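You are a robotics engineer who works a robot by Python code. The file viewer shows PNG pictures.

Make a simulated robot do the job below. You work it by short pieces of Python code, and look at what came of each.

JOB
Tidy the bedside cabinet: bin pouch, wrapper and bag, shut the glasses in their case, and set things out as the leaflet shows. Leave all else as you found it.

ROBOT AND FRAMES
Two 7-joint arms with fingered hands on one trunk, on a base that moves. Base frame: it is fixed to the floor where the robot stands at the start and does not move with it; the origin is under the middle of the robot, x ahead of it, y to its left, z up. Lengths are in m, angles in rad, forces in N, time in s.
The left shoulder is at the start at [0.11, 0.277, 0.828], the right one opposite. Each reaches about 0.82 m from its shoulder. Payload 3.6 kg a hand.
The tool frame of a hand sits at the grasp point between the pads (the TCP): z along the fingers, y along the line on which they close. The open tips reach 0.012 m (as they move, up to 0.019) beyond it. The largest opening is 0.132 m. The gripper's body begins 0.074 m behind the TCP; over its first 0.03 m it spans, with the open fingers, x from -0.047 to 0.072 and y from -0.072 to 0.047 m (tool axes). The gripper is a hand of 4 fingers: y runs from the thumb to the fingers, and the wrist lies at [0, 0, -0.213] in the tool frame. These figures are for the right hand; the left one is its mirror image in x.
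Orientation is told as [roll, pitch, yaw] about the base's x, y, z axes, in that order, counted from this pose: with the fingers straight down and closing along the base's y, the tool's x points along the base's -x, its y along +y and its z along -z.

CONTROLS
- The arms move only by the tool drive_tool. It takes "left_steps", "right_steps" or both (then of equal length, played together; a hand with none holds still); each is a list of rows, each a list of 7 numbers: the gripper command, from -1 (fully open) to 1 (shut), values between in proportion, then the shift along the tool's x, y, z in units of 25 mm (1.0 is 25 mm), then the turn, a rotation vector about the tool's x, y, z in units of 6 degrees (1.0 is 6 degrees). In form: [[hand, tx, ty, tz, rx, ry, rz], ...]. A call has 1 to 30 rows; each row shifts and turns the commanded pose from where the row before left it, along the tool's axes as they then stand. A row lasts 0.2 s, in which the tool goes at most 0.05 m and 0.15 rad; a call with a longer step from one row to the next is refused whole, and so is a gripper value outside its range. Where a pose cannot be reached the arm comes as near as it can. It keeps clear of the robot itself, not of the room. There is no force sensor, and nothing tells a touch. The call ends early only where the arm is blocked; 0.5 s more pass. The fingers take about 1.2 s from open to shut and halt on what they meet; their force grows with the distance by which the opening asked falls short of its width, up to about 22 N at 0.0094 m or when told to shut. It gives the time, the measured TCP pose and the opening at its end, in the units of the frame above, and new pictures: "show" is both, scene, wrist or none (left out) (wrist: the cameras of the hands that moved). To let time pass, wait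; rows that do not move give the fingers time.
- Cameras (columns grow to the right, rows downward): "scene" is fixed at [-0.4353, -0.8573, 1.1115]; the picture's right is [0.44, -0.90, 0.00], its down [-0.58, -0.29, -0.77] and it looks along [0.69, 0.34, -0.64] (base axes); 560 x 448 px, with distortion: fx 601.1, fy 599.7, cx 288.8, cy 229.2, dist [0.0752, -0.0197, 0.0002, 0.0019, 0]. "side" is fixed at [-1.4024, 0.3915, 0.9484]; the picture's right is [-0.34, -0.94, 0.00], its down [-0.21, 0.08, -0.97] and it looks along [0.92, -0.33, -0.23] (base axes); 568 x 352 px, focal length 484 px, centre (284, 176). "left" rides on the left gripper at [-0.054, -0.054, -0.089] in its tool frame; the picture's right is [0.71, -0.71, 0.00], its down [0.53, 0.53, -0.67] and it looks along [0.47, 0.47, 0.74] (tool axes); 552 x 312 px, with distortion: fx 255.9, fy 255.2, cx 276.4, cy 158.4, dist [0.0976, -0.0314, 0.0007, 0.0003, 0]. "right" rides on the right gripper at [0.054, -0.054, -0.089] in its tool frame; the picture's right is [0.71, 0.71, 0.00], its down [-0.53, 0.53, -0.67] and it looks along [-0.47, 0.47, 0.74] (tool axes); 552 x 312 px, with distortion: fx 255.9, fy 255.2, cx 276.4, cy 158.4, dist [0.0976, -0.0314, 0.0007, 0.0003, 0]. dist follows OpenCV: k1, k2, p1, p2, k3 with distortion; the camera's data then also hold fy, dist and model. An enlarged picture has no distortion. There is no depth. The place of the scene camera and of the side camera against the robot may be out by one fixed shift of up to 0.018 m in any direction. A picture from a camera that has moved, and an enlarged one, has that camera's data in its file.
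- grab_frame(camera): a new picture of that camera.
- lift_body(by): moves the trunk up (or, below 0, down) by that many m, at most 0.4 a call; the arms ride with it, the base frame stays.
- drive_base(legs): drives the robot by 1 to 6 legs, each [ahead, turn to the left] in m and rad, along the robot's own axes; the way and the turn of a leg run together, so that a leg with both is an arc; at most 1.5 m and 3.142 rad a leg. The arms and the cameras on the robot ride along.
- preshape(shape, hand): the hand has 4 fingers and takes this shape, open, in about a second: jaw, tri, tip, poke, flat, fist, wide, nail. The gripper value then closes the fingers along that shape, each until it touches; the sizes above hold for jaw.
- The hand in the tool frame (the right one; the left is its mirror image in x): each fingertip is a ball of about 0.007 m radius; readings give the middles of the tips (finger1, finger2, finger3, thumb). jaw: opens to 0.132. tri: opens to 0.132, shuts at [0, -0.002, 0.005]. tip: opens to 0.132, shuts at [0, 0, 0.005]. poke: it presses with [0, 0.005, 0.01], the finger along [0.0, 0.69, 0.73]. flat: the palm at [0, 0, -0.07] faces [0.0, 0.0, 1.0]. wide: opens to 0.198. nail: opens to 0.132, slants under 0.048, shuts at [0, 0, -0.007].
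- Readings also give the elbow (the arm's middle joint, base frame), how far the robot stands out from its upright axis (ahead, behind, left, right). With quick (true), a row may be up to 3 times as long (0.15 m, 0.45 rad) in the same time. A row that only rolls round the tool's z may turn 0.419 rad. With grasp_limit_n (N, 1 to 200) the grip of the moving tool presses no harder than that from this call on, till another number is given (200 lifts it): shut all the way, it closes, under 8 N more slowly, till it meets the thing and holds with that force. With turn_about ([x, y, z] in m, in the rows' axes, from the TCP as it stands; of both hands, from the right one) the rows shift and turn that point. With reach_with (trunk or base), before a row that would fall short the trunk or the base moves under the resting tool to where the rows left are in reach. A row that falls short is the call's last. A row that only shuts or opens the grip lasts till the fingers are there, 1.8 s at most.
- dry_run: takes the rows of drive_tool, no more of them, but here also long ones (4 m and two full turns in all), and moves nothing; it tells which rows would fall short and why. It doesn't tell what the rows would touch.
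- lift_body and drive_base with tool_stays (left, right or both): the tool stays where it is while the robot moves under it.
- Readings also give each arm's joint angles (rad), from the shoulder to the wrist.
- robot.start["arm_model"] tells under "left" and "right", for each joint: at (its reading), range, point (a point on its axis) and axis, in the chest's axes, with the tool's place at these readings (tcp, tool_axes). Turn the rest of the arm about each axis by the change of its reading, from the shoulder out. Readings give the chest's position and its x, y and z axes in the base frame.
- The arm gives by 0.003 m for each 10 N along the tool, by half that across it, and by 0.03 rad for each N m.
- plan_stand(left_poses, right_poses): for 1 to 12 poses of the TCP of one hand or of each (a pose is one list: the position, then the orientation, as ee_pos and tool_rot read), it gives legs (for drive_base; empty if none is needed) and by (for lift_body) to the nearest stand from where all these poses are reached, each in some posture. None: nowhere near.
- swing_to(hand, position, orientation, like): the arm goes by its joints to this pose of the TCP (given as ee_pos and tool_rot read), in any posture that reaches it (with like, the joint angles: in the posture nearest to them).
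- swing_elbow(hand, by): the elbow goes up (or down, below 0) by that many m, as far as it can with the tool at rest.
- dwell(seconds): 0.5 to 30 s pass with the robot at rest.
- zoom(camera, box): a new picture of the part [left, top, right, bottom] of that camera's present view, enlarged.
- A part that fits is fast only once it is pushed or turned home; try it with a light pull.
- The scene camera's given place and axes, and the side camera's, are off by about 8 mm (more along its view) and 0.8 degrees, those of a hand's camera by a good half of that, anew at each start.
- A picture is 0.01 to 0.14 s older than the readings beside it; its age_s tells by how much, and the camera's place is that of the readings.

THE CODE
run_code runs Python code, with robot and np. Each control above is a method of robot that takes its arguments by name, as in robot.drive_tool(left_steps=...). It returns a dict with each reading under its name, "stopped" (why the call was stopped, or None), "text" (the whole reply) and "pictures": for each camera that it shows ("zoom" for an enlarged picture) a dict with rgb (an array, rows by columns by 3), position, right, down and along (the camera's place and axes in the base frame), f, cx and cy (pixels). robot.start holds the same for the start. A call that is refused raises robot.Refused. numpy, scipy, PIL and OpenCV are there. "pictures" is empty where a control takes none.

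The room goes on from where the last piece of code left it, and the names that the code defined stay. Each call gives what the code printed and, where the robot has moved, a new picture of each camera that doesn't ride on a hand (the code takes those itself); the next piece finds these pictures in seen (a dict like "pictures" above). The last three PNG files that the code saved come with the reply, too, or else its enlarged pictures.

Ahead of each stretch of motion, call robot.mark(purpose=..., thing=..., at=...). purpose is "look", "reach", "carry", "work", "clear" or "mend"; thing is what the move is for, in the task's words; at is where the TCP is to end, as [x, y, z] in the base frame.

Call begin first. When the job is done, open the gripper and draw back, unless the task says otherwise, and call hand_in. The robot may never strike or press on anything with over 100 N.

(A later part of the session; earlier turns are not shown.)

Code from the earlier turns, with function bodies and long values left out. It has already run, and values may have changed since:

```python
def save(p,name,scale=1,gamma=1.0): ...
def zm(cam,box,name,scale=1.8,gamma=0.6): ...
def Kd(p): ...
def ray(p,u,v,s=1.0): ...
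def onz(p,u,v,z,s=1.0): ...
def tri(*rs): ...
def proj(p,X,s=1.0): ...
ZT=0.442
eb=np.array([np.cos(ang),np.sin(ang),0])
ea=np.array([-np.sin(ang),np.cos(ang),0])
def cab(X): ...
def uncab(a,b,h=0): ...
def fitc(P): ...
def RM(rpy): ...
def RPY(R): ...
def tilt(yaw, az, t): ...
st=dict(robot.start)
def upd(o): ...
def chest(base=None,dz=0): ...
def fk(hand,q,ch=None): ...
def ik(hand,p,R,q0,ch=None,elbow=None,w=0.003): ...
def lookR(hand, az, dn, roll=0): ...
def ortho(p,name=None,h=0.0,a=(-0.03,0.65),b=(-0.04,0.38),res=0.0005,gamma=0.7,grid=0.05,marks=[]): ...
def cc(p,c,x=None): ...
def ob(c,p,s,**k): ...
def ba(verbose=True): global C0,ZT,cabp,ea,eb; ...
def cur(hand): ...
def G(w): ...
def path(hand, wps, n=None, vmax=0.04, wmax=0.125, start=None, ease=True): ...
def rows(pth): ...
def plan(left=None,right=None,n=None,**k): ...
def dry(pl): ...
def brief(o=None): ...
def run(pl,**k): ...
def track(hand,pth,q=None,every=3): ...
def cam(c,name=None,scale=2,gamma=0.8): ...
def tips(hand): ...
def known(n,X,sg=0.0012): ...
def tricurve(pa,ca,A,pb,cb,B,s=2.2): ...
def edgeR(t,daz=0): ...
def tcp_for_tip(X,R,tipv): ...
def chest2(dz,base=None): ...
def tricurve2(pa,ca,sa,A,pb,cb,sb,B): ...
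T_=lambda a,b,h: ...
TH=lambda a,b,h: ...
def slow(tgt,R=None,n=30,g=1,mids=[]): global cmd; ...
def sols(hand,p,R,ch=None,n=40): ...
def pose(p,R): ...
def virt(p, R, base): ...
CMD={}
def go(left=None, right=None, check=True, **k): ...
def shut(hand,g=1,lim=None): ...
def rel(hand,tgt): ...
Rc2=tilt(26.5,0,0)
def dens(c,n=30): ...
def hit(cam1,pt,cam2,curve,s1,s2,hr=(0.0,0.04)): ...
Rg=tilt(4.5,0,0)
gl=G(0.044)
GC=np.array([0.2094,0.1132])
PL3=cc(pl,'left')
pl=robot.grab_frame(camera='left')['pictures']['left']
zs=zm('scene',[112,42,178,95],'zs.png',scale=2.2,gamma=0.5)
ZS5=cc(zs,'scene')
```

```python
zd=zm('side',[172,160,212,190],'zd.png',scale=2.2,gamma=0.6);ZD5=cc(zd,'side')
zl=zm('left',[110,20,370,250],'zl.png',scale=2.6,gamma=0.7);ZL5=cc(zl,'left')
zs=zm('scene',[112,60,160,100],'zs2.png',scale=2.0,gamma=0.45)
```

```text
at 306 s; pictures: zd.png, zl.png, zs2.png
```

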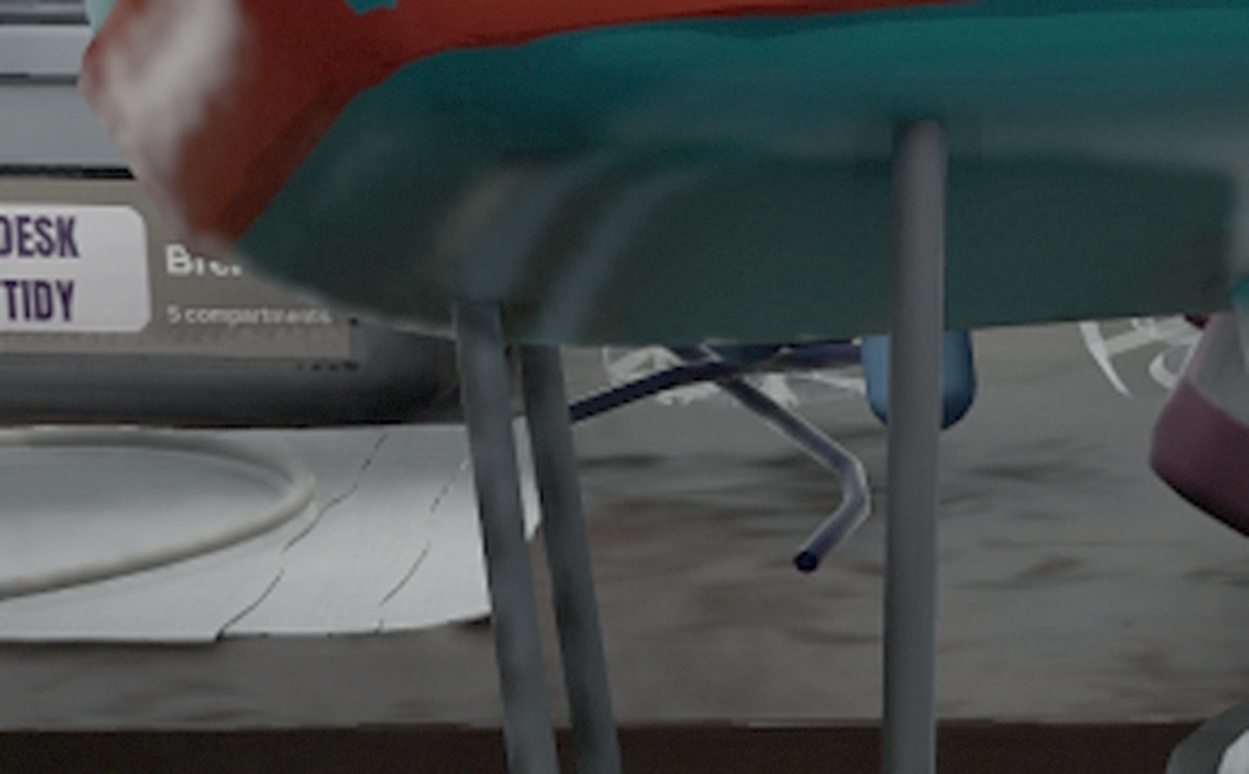

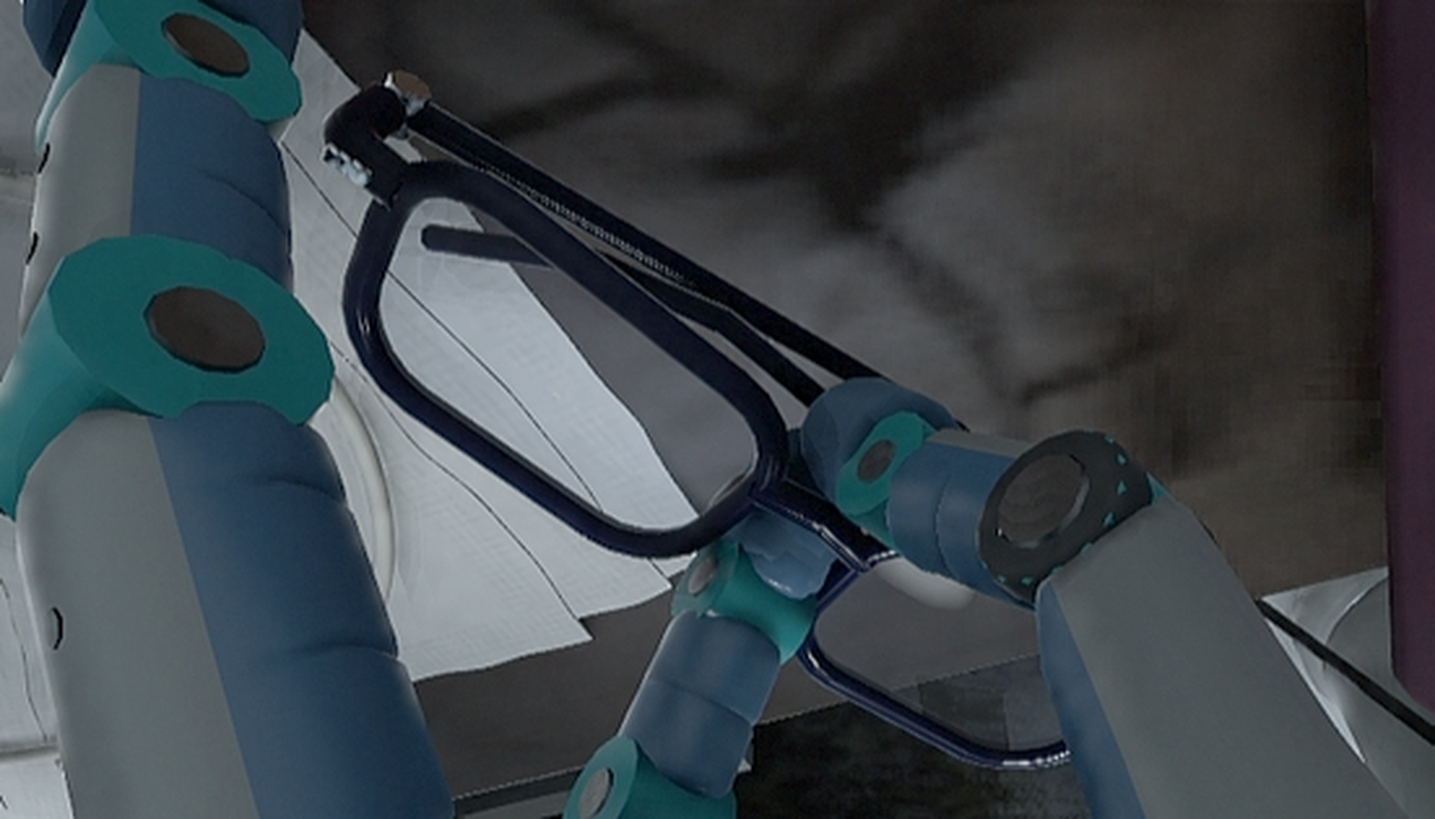

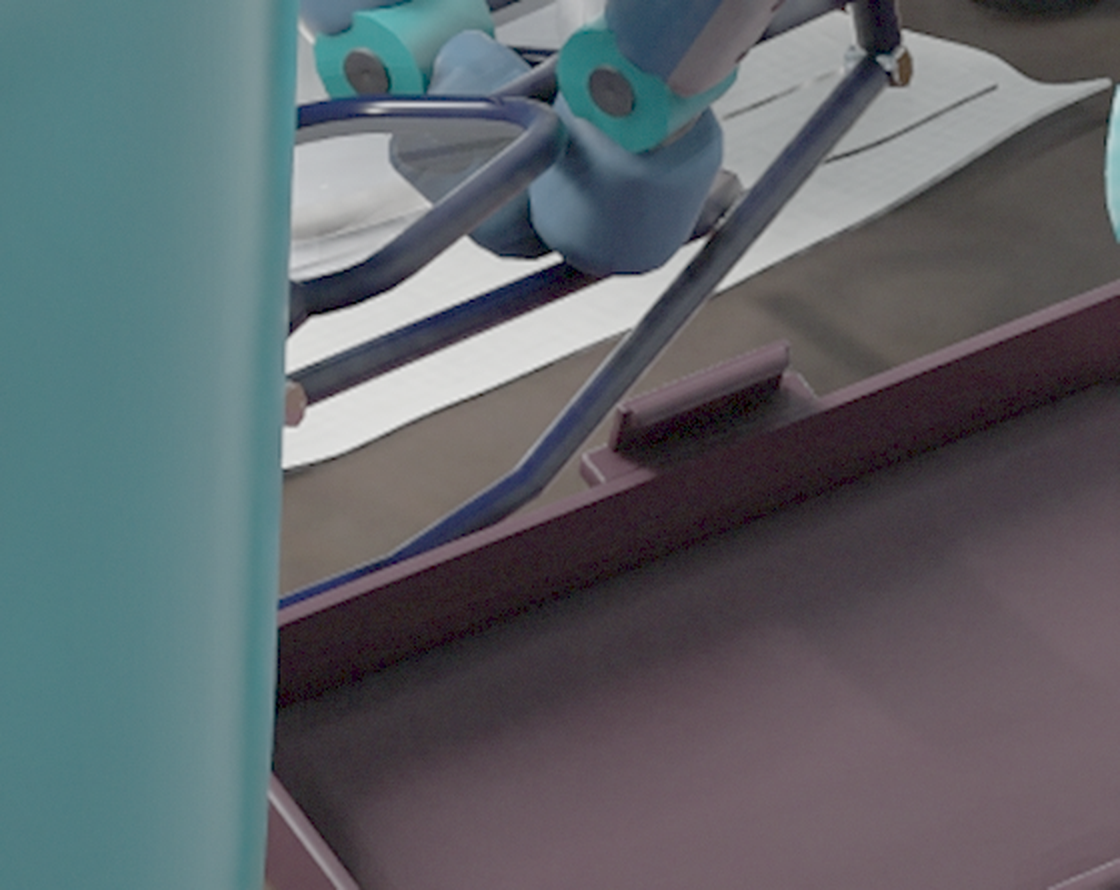

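```python
ZS6=cc(zs,'scene');P,R=cur('left')
pts={'bend':[ray(ZS6,525,483,2.0),ray(ZD5,855,470,2.2)],'bend2':[ray(ZS6,410,555,2.0),ray(ZD5,858,510,2.2)],'tip':[ray(ZS6,260,620,2.0),ray(ZD5,806,562,2.2)],
'hingeFar':[ray(ZS6,900,68,2.0),ray(ZL5,405,90,2.6)],'endFar':[ray(ZS5,703,297,2.2),ray(ZL5,350,125,2.6)],'bridgeNear':[ray(ZS6,520,105,2.0),ray(ZL5,868,565,2.6)],'innerbend':[ray(ZS6,728,185,2.0),ray(ZL5,725,318,2.6)]}
for k,rs in pts.items():
    X,e=tri(*rs);print(k,cab(X),np.round(R.T@(X-P),4),np.round(e,4))
for hh in (0,0.005,0.01,0.015,0.02): print(hh,cab(onz(ZD5,806,562,ZT+hh,2.2)))
print(cab(onz(ZD5,490,620,ZT+0.001,2.2)),cab(onz(ZL5,592,638,ZT+0.001,2.6)),cab(onz(ZD5,900,724,ZT,2.2)))
```

```text
bend [0.1948 0.0841 0.0207] [ 0.0258 -0.0036  0.0272] [0.0003 0.0003]
bend2 [0.1924 0.068  0.0185] [0.0415 0.0003 0.0294] [0.0003 0.0003]
tip [0.1989 0.0532 0.014 ] [0.0528 0.012  0.0339] [0.0006 0.0006]
hingeFar [0.2409 0.1647 0.0246] [-0.0664  0.0078  0.0238] [0.0002 0.0002]
endFar [0.2433 0.165  0.0361] [-0.0677  0.0099  0.0122] [0.001 0.001]
bridgeNear [0.2081 0.0984 0.0539] [ 0.0073  0.0032 -0.0058] [0.0009 0.0009]
innerbend [0.217  0.1267 0.0319] [-0.0222  0.0004  0.0163] [0.0002 0.0002]
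0 [0.2071 0.1069 0.    ]
0.005 [0.2039 0.0868 0.005 ]
0.01 [0.2008 0.0668 0.01  ]
0.015 [0.1976 0.0467 0.015 ]
0.02 [0.1944 0.0266 0.02  ]
[0.2517 0.0658 0.001 ] [0.2957 0.0467 0.001 ] [0.177  0.0018 0.    ]
at 306 s; pictures: none, as the robot has not moved
```

```python
robot.mark(purpose='carry',thing='case',at=[float(v) for v in uncab(0.163,0.105,0.022)])
pL=path('left',[(rel('left',uncab(0.235,0.088,0.088)),tilt(-4,0,0),1),(rel('left',uncab(0.34,0.075,0.11)),tilt(-24,0,0),1)],n=14,start=CMD['left'])
pR=path('right',[(rel('right',uncab(0.163,0.105,0.0215)),Rc2,1)],n=14,start=CMD['right'])
hold=[1,0,0,0,0,0,0]
rl=rows(pL)+[hold]*7;rr=[hold]*7+rows(pR)
d=robot.dry_run(left_steps=rl,right_steps=rr)['text'];print(d[:300])
if 'fall short' not in d:
    o=upd(robot.drive_tool(left_steps=rl,right_steps=rr));brief(o)
    CMD['left']=(pL[0][-1],pL[1][-1]);CMD['right']=(pR[0][-1],pR[1][-1])
    pl=robot.grab_frame(camera='left')['pictures']['left'];save(pl,'l.png',2,0.7)
    pr=robot.grab_frame(camera='right')['pictures']['right'];save(pr,'r.png',2,0.7);PR3=cc(pr,'right')
    ortho(PR3,'o.png',h=0.0195,a=(0.1,0.30),b=(-0.02,0.22),res=0.00025,grid=0.02)
```

```text
every row is in reach
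left fingertips at the last pose, as now bent (base frame): [[0.673, 0.158, 0.557], [0.603, 0.194, 0.555], [0.529, 0.222, 0.557], [0.601, 0.189, 0.554]]
right fingertips at the last pose, as now bent (base frame): [[0.566, 0.008, 0.466], [0.568, 0.02, 0.465], [0.58, 0.016, 0.46
left [0.6015 0.19   0.5594] cab [0.3403 0.0758 0.1101] rot [0.0, 0.006, -0.416] w 0.0001 q [1.492, 1.054, -1.145, 2.042, -1.691, 1.553, -0.672] el [0.502, 0.4608, 0.7854]
right [0.5728 0.0115 0.4705] cab [0.162  0.1054 0.0212] rot [-0.003, 0.003, 0.459] w 0.0018 q [1.546, 0.363, -1.323, 1.614, 1.227, -1.518, -0.473] el [0.5431, -0.2739, 0.7141]
t 310.4 base [0.1378, 0.0007, -0.008] chest [0.2058, -0.0015, 0.8125]
at 310 s; pictures: scene, side, l.png, r.png, o.png
```

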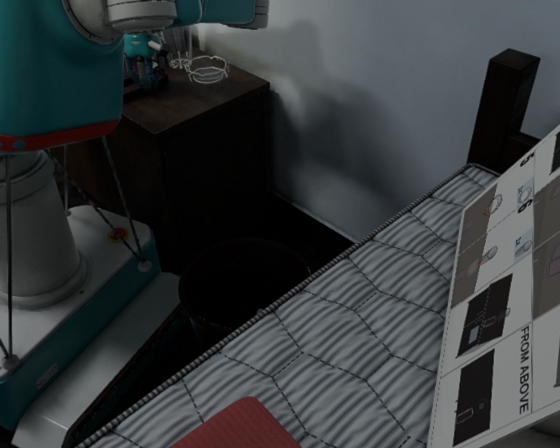

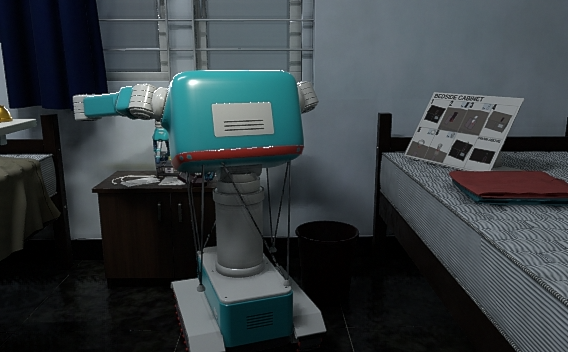

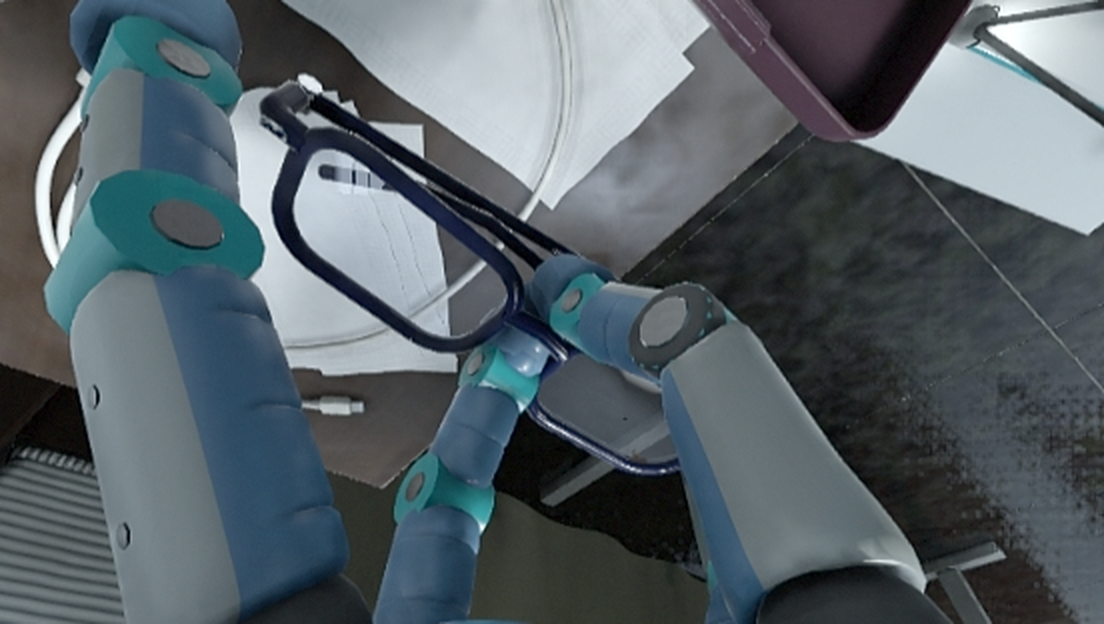

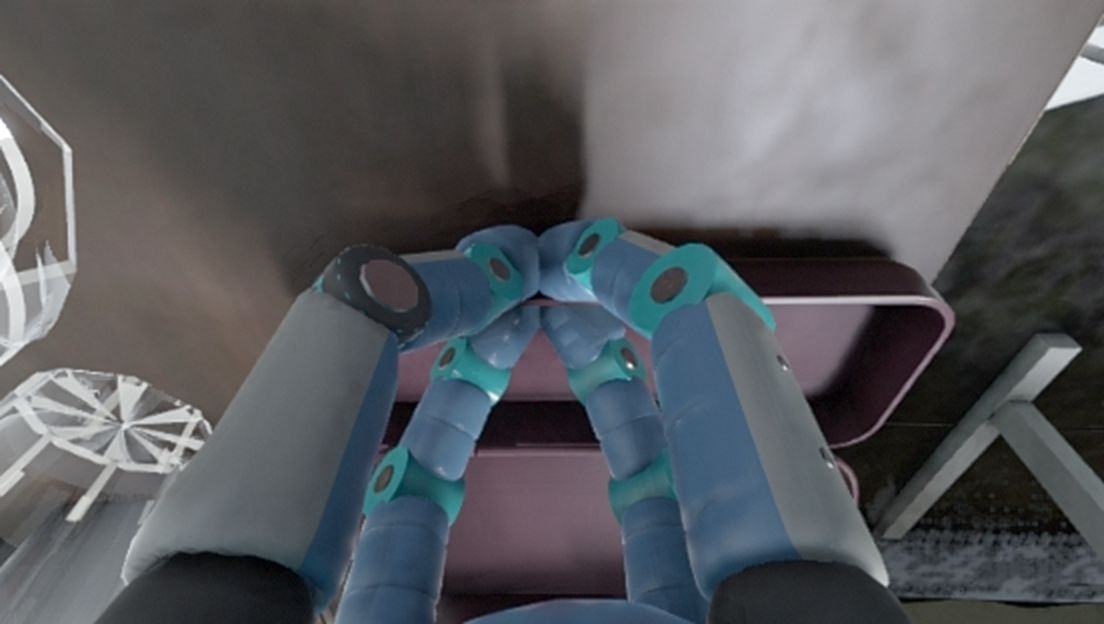

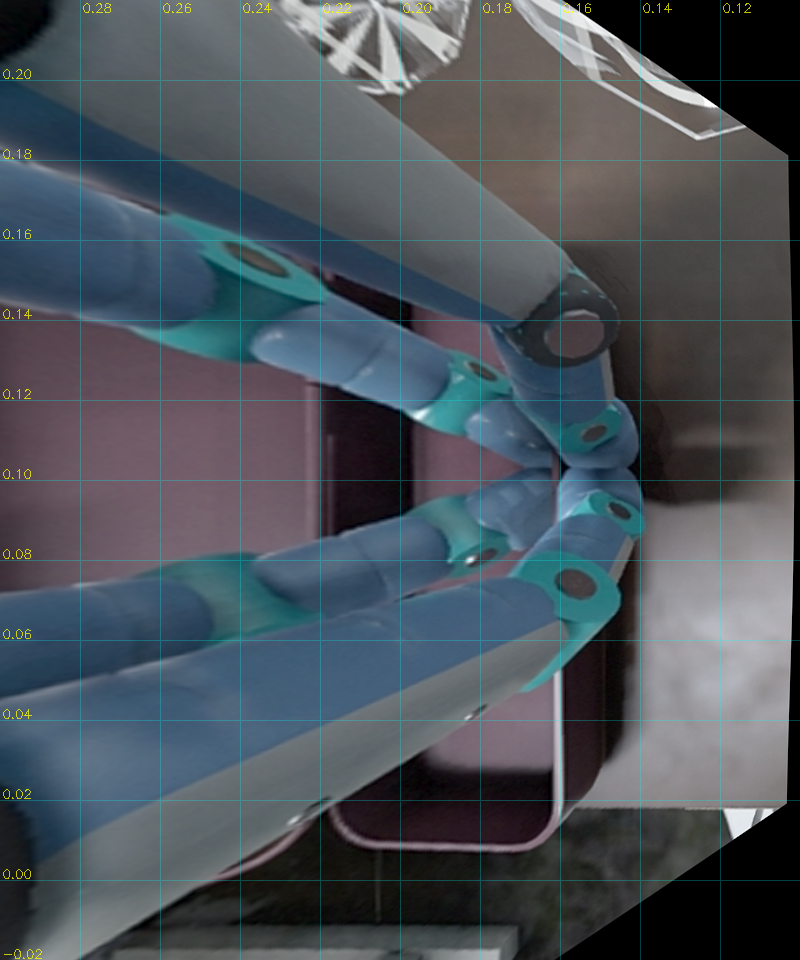

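```python
o=go(right=[(CMD['right'][0]+0.002*ea+0.002*eb+[0,0,-0.002],Rc2,1)],n=2)
robot.mark(purpose='clear',thing='case',at=[float(v) for v in uncab(0.01,0.10,0.11)])
shut('right',G(0.028))
o=go(right=[(CMD['right'][0]+[0,0,0.03]-0.003*ea,Rc2,G(0.03)),(uncab(0.10,0.10,0.095),Rc2,-0.4),(uncab(0.015,0.095,0.11),tilt(26.5,71.5,8),-1)],vmax=0.028)
pr=robot.grab_frame(camera='right')['pictures']['right'];save(pr,'r.png',2,0.7);PR4=cc(pr,'right')
ortho(PR4,'o.png',h=0.0195,a=(0.1,0.32),b=(-0.02,0.22),res=0.00025,grid=0.02)
zr=zm('right',[170,90,385,290],'zr.png',scale=2.6,gamma=0.7);ZR4=cc(zr,'right')
```

```text
right err mm [ 1.2404  0.1151 -0.298 ] deg 0.32
left [0.6014 0.19   0.5594] cab [0.3403 0.0757 0.1101] rot [0.0, 0.006, -0.416] w 0.0001 q [1.492, 1.054, -1.145, 2.042, -1.693, 1.553, -0.672] el [0.502, 0.4608, 0.7854]
right [0.575  0.0125 0.4684] cab [0.1636 0.1071 0.0191] rot [-0.003, 0.003, 0.459] w 0.0014 q [1.546, 0.358, -1.323, 1.599, 1.225, -1.513, -0.482] el [0.543, -0.272, 0.71]
t 311.2 base [0.1378, 0.0007, -0.008] chest [0.2057, -0.0015, 0.8125]
right w 0.0289 [[0.0207, 0.0001, 0.004], [-0.0002, 0.0211, 0.0048], [-0.0207, 0.0, 0.0043], [0.0005, -0.0204, 0.005]] None [0.1635 0.1073 0.0186]
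right err mm [ 2.3671  0.5452 -0.2327] deg 0.08
left [0.6015 0.1901 0.5594] cab [0.3404 0.0758 0.1101] rot [0.0, 0.006, -0.416] w 0.0001 q [1.494, 1.054, -1.145, 2.042, -1.691, 1.553, -0.672] el [0.502, 0.4608, 0.7854]
right [ 0.5186 -0.124   0.5591] cab [0.0163 0.0971 0.1098] rot [0.098, -0.099, 0.457] w 0.1241 q [1.445, 0.922, -1.126, 2.318, 1.318, -1.525, -0.367] el [0.5072, -0.4388, 0.7515]
t 314.5 base [0.1378, 0.0007, -0.008] chest [0.2058, -0.0014, 0.8123]
at 315 s; pictures: scene, side, r.png, o.png, zr.png
```

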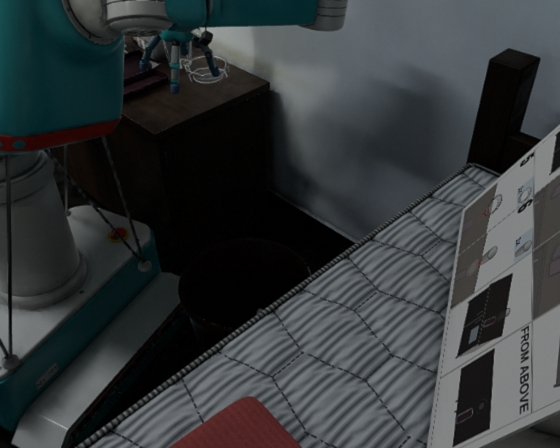

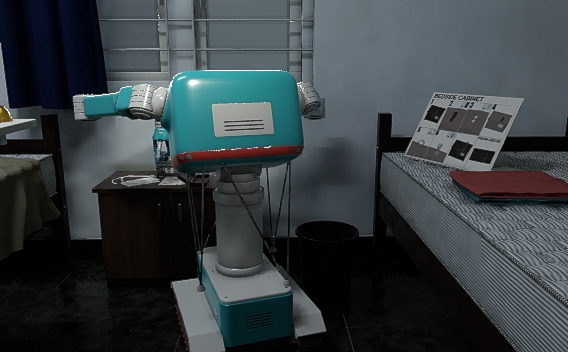

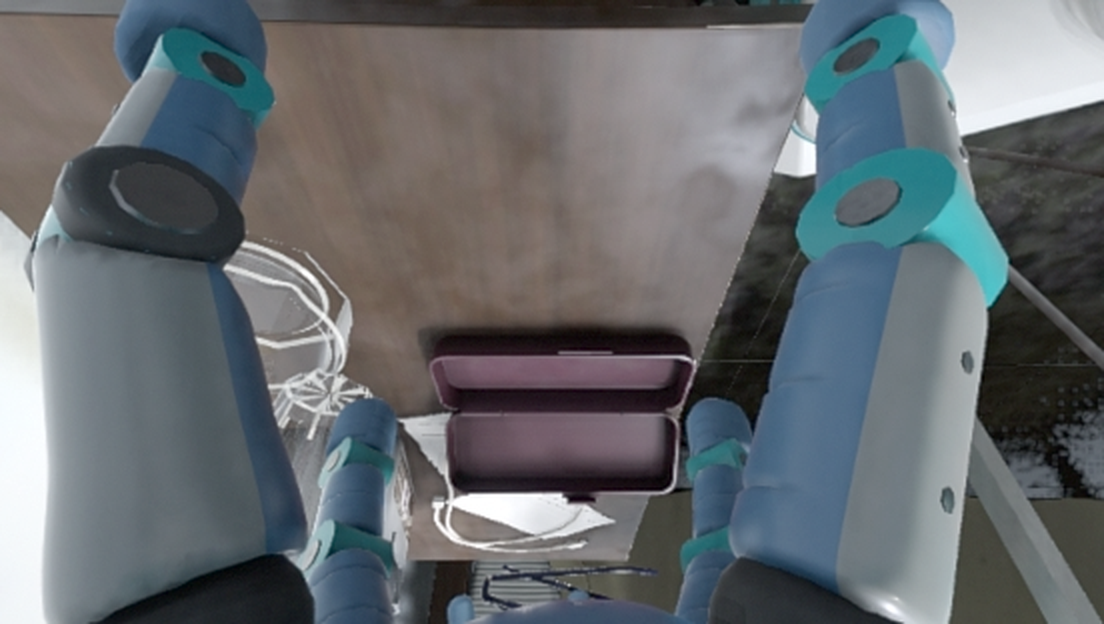

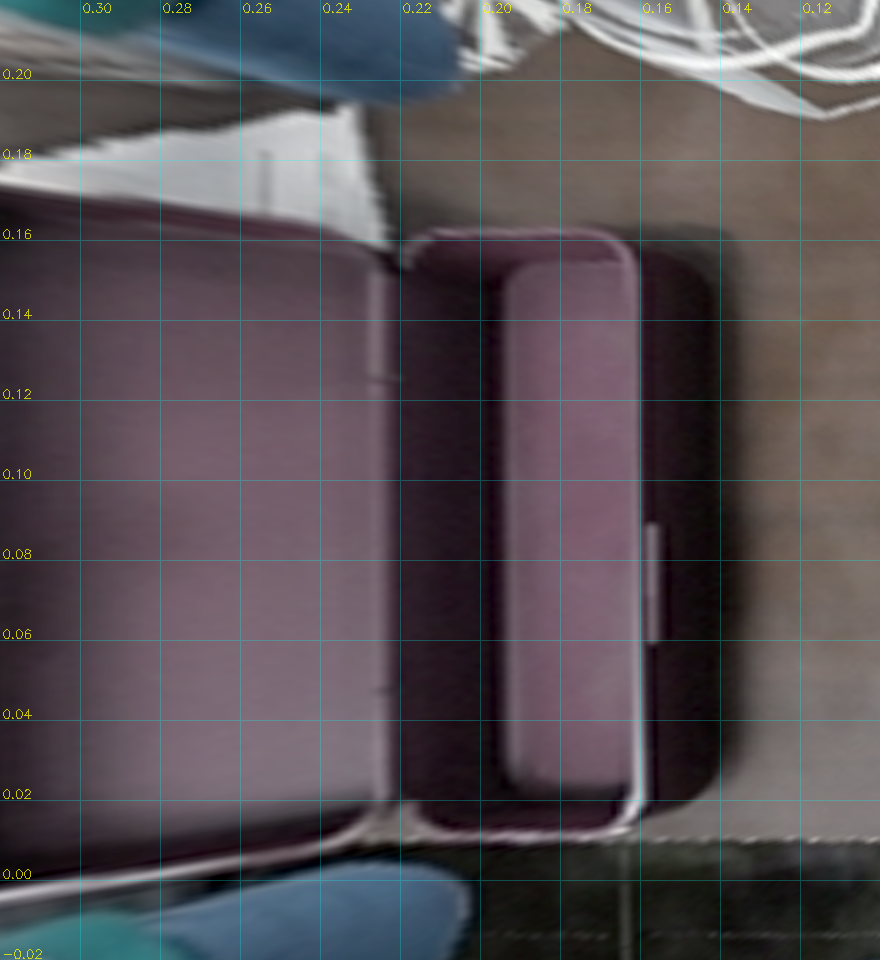

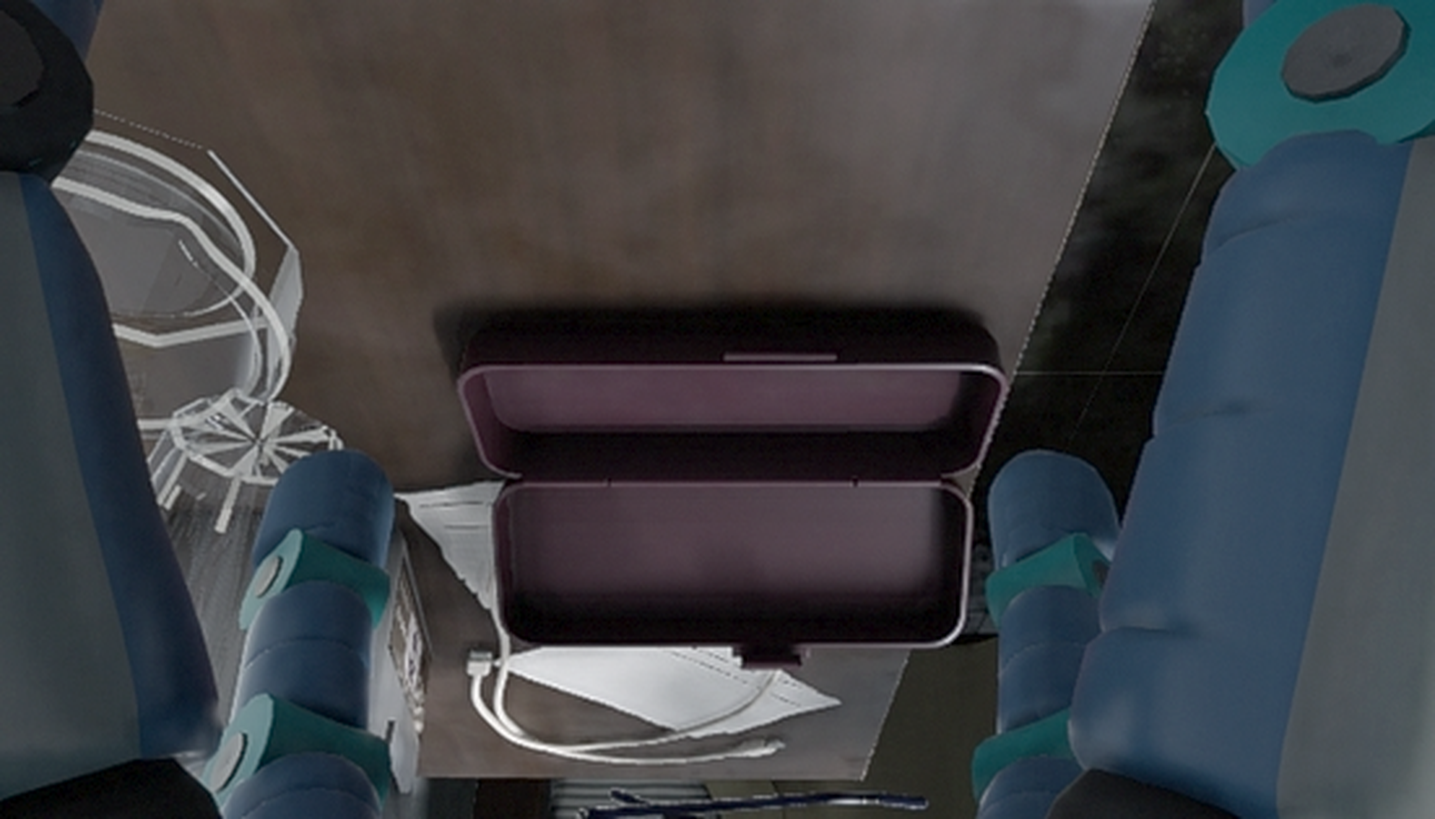

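```python
robot.mark(purpose='carry',thing='glasses',at=[float(v) for v in uncab(0.183,0.085,0.031)])
Rp=tilt(-24,0,0)
o=go(left=[(rel('left',uncab(0.235,0.082,0.107)),Rp,1),(rel('left',uncab(0.183,0.085,0.066)),Rp,1)],vmax=0.02)
pl=robot.grab_frame(camera='left')['pictures']['left'];save(pl,'l.png',2,0.7);PL6=cc(pl,'left')
zr=zm('right',[200,150,365,300],'zr.png',scale=2.8,gamma=0.6);ZR6=cc(zr,'right')
zs=zm('scene',[112,35,182,100],'zs.png',scale=2.2,gamma=0.5);ZS6=cc(zs,'scene')
```

```text
left err mm [ 0.4326  1.9451 -2.0633] deg 0.33
left [0.56   0.0404 0.5146] cab [0.1853 0.084  0.0653] rot [0.002, -0.005, -0.417] w 0.0001 q [1.555, 0.583, -1.271, 1.899, -1.847, 1.574, -0.354] el [0.5487, 0.3264, 0.7358]
right [ 0.5188 -0.1238  0.559 ] cab [0.0165 0.0972 0.1097] rot [0.098, -0.097, 0.457] w 0.1318 q [1.447, 0.92, -1.126, 2.314, 1.319, -1.527, -0.368] el [0.5086, -0.4395, 0.7535]
t 316.9 base [0.1378, 0.0007, -0.008] chest [0.2058, -0.0015, 0.8123]
at 317 s; pictures: scene, side, l.png, zr.png, zs.png
```

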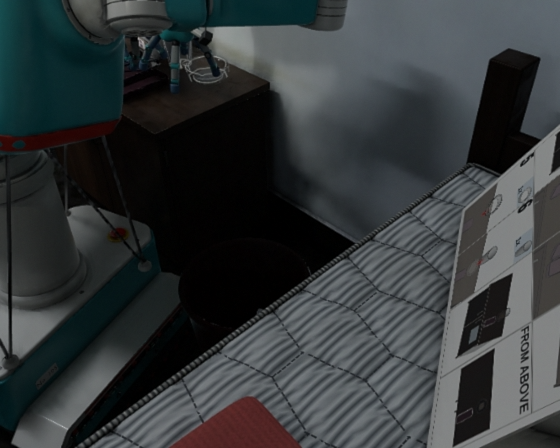

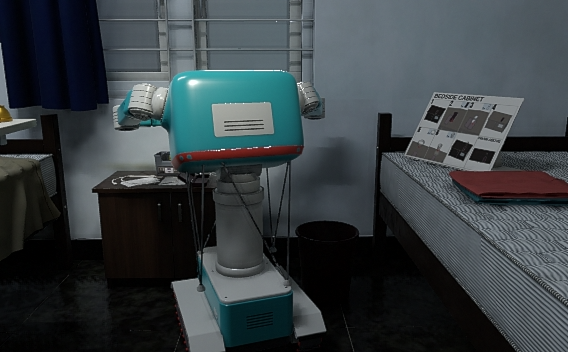

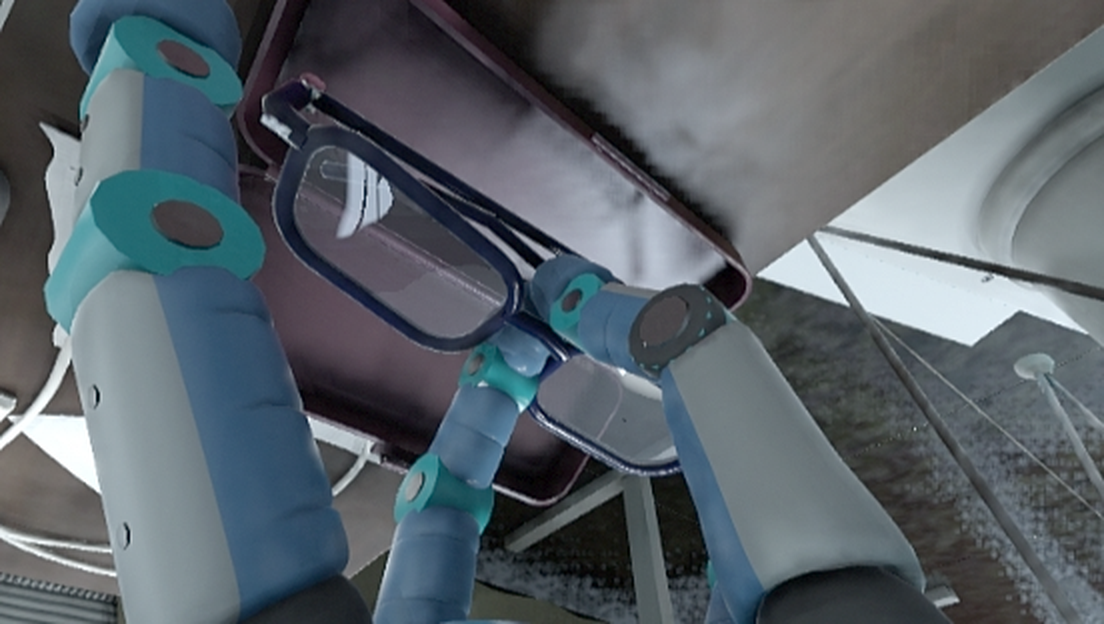

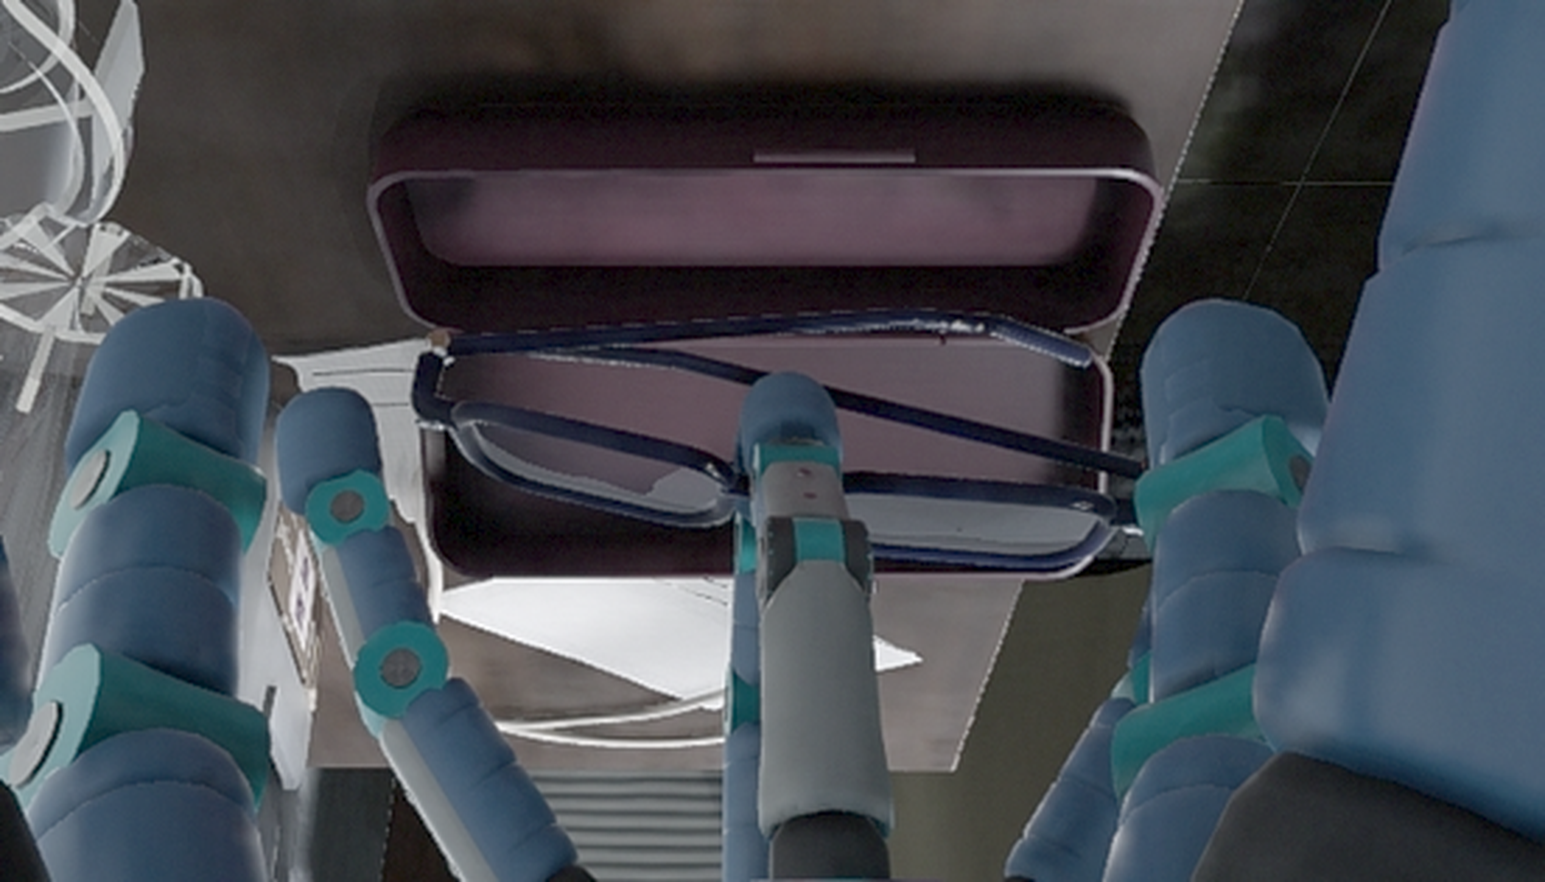

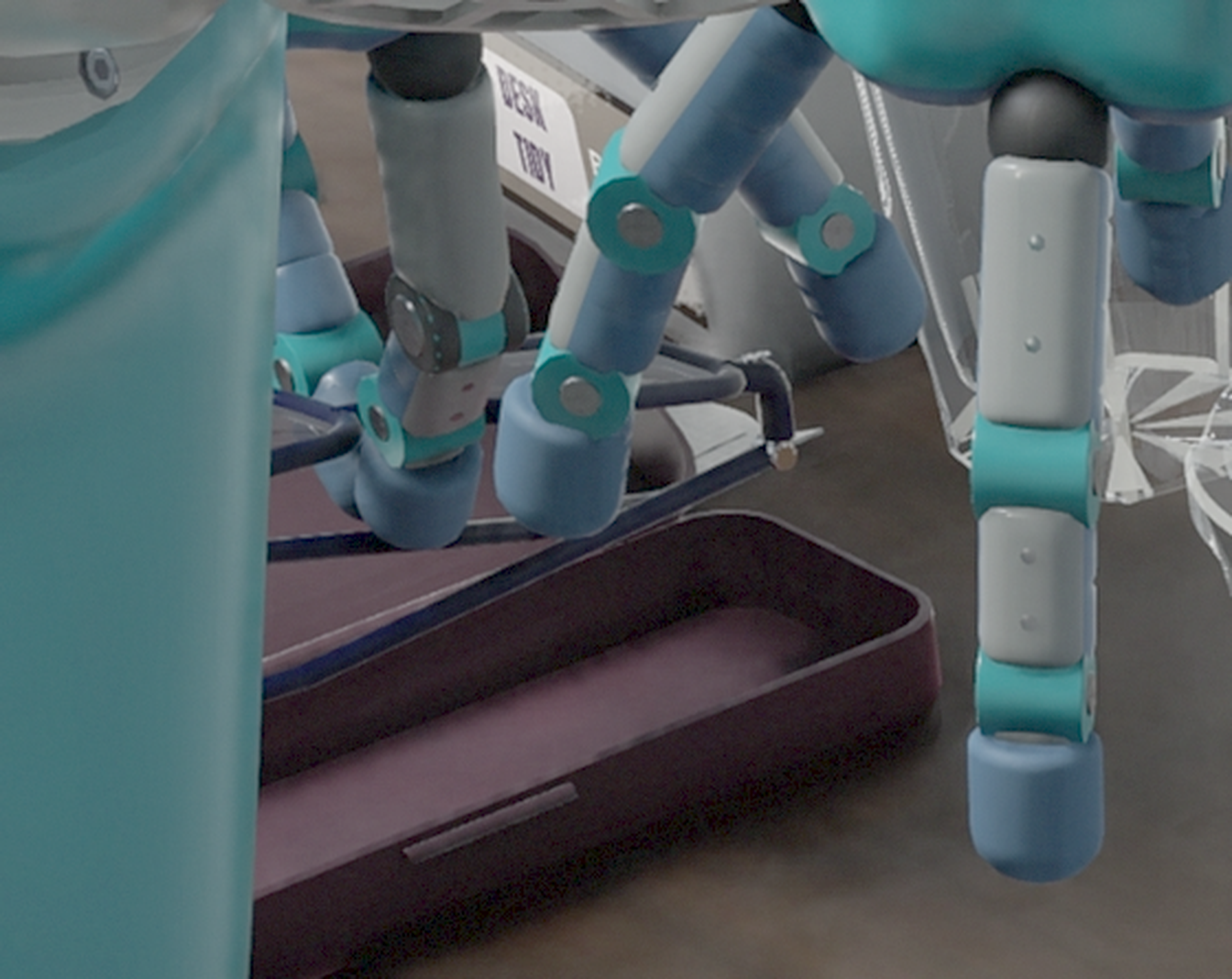

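```python
P,R=cur('left')
X,e=tri(ray(ZR6,438,340,2.8),ray(PL6,311,82,2),ray(ZS6,785,456,2.2));print('hinge',cab(X),np.round(e,4))
X,e=tri(ray(ZR6,425,405,2.8),ray(PL6,275,108,2),ray(ZS6,768,372,2.2));print('end',cab(X),np.round(e,4))
crf=[(455,420),(470,455),(520,487),(600,505),(680,520),(720,515),(735,490)]
crt=[(455,412),(500,412),(600,435),(690,457),(725,475)]
for pt in [(290,175),(283,215),(300,255),(350,290),(420,337),(450,346),(490,328)]: print('farbottom',pt,hit(PL6,pt,ZR6,crf,2,2.8,(0.035,0.075)))
for pt in [(330,135),(400,180),(480,242)]: print('fartop',pt,hit(PL6,pt,ZR6,crt,2,2.8,(0.035,0.075)))
crn=[(872,552),(950,558),(1040,560),(1085,548),(1108,520)]
for pt in [(540,415),(580,440),(620,463),(650,471),(675,466)]: print('nearbottom',pt,hit(PL6,pt,ZR6,crn,2,2.8,(0.045,0.09)))
for nm,uv,yy in [('tip',(1090,360),0.012),('nearend',(1135,515),-0.003),('nearhinge',(1145,465),-0.004)]:
    o_,r_=ray(ZR6,*uv,2.8);t=(yy-(o_-P)@R[:,1])/(r_@R[:,1]);print(nm,cab(o_+t*r_))
print([cab(t) for t in tips('left')])
for uv in [(372,190),(1160,195),(800,172),(430,325),(1090,325)]: print(uv,cab(onz(ZR6,*uv,ZT+0.0195,2.8)))
for uv in [(430,0),(600,145),(720,245),(748,285),(243,115),(270,30)]: print('L',uv,cab(onz(PL6,*uv,ZT+0.0195,2)))
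```

```text
hinge [0.1849 0.1493 0.042 ] [0.0012 0.0022 0.001 ]
end [0.1878 0.1507 0.0542] [0.0014 0.0025 0.0013]
farbottom (290, 175) [array([0.2013, 0.1462, 0.0503])]
farbottom (283, 215) [array([0.2089, 0.1434, 0.0542])]
farbottom (300, 255) [array([0.2152, 0.1364, 0.0562])]
farbottom (350, 290) [array([0.2135, 0.1238, 0.0608])]
farbottom (420, 337) [array([0.2128, 0.1047, 0.0648])]
farbottom (450, 346) [array([0.2096, 0.0979, 0.066 ])]
farbottom (490, 328) [array([0.1997, 0.093 , 0.0642]), array([0.1921, 0.0973, 0.0735])]
fartop (330, 135) [array([0.1826, 0.1428, 0.058 ])]
fartop (400, 180) [array([0.181 , 0.1284, 0.0602])]
fartop (480, 242) [array([0.1797, 0.1094, 0.0655])]
nearbottom (540, 415) []
nearbottom (580, 440) [array([0.2115, 0.0534, 0.0728])]
nearbottom (620, 463) [array([0.2124, 0.0371, 0.0728]), array([0.2118, 0.0378, 0.0734])]
nearbottom (650, 471) [array([0.2114, 0.0253, 0.0712])]
nearbottom (675, 466) [array([0.2002, 0.0281, 0.0759])]
tip [0.2033 0.0209 0.0356]
nearend [0.1881 0.0213 0.0746]
nearhinge [0.1874 0.0181 0.0655]
[array([0.1779, 0.1629, 0.064 ]), array([0.1906, 0.0839, 0.0617]), array([0.1932, 0.0057, 0.0628]), array([0.1841, 0.0838, 0.0604])]
(372, 190) [0.1682 0.1611 0.0195]
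(1160, 195) [0.1688 0.0114 0.0195]
(800, 172) [0.1618 0.0801 0.0195]
(430, 325) [0.2186 0.1577 0.0195]
(1090, 325) [0.2174 0.0161 0.0195]
L (430, 0) [0.1615 0.1409 0.0195]
L (600, 145) [0.1609 0.0885 0.0195]
L (720, 245) [0.1606 0.0371 0.0195]
L (748, 285) [0.1648 0.0171 0.0195]
L (243, 115) [0.215  0.1642 0.0195]
L (270, 30) [0.1909 0.1657 0.0195]
at 317 s; pictures: none, as the robot has not moved
```

```python
o=go(left=[(rel('left',uncab(0.180,0.0858,0.056)),Rp,1),(rel('left',uncab(0.1795,0.086,0.0315)),Rp,1)],vmax=0.006)
print([cab(t) for t in tips('left')])
pl=robot.grab_frame(camera='left')['pictures']['left'];save(pl,'l.png',2,0.7)
zr=zm('right',[200,150,365,300],'zr.png',scale=2.8,gamma=0.6)
zs=zm('scene',[112,45,182,105],'zs.png',scale=2.2,gamma=0.5)
```

```text
left err mm [ 1.1124 -0.2301 -1.496 ] deg 0.43
left [0.5607 0.0321 0.4814] cab [0.1777 0.0873 0.0321] rot [0.004, -0.006, -0.417] w 0.0001 q [1.515, 0.538, -1.318, 1.834, -1.911, 1.527, -0.372] el [0.5431, 0.3187, 0.7185]
right [ 0.5188 -0.1238  0.559 ] cab [0.0165 0.0972 0.1097] rot [0.098, -0.097, 0.457] w 0.1318 q [1.447, 0.92, -1.126, 2.314, 1.319, -1.527, -0.368] el [0.5086, -0.4395, 0.7535]
t 318.6 base [0.1378, 0.0007, -0.008] chest [0.2058, -0.0015, 0.8123]
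[array([0.1703, 0.1662, 0.0308]), array([0.1819, 0.0866, 0.0286]), array([0.1856, 0.009 , 0.0295]), array([0.1765, 0.0872, 0.0272])]
at 319 s; pictures: scene, side, l.png, zr.png, zs.png
```

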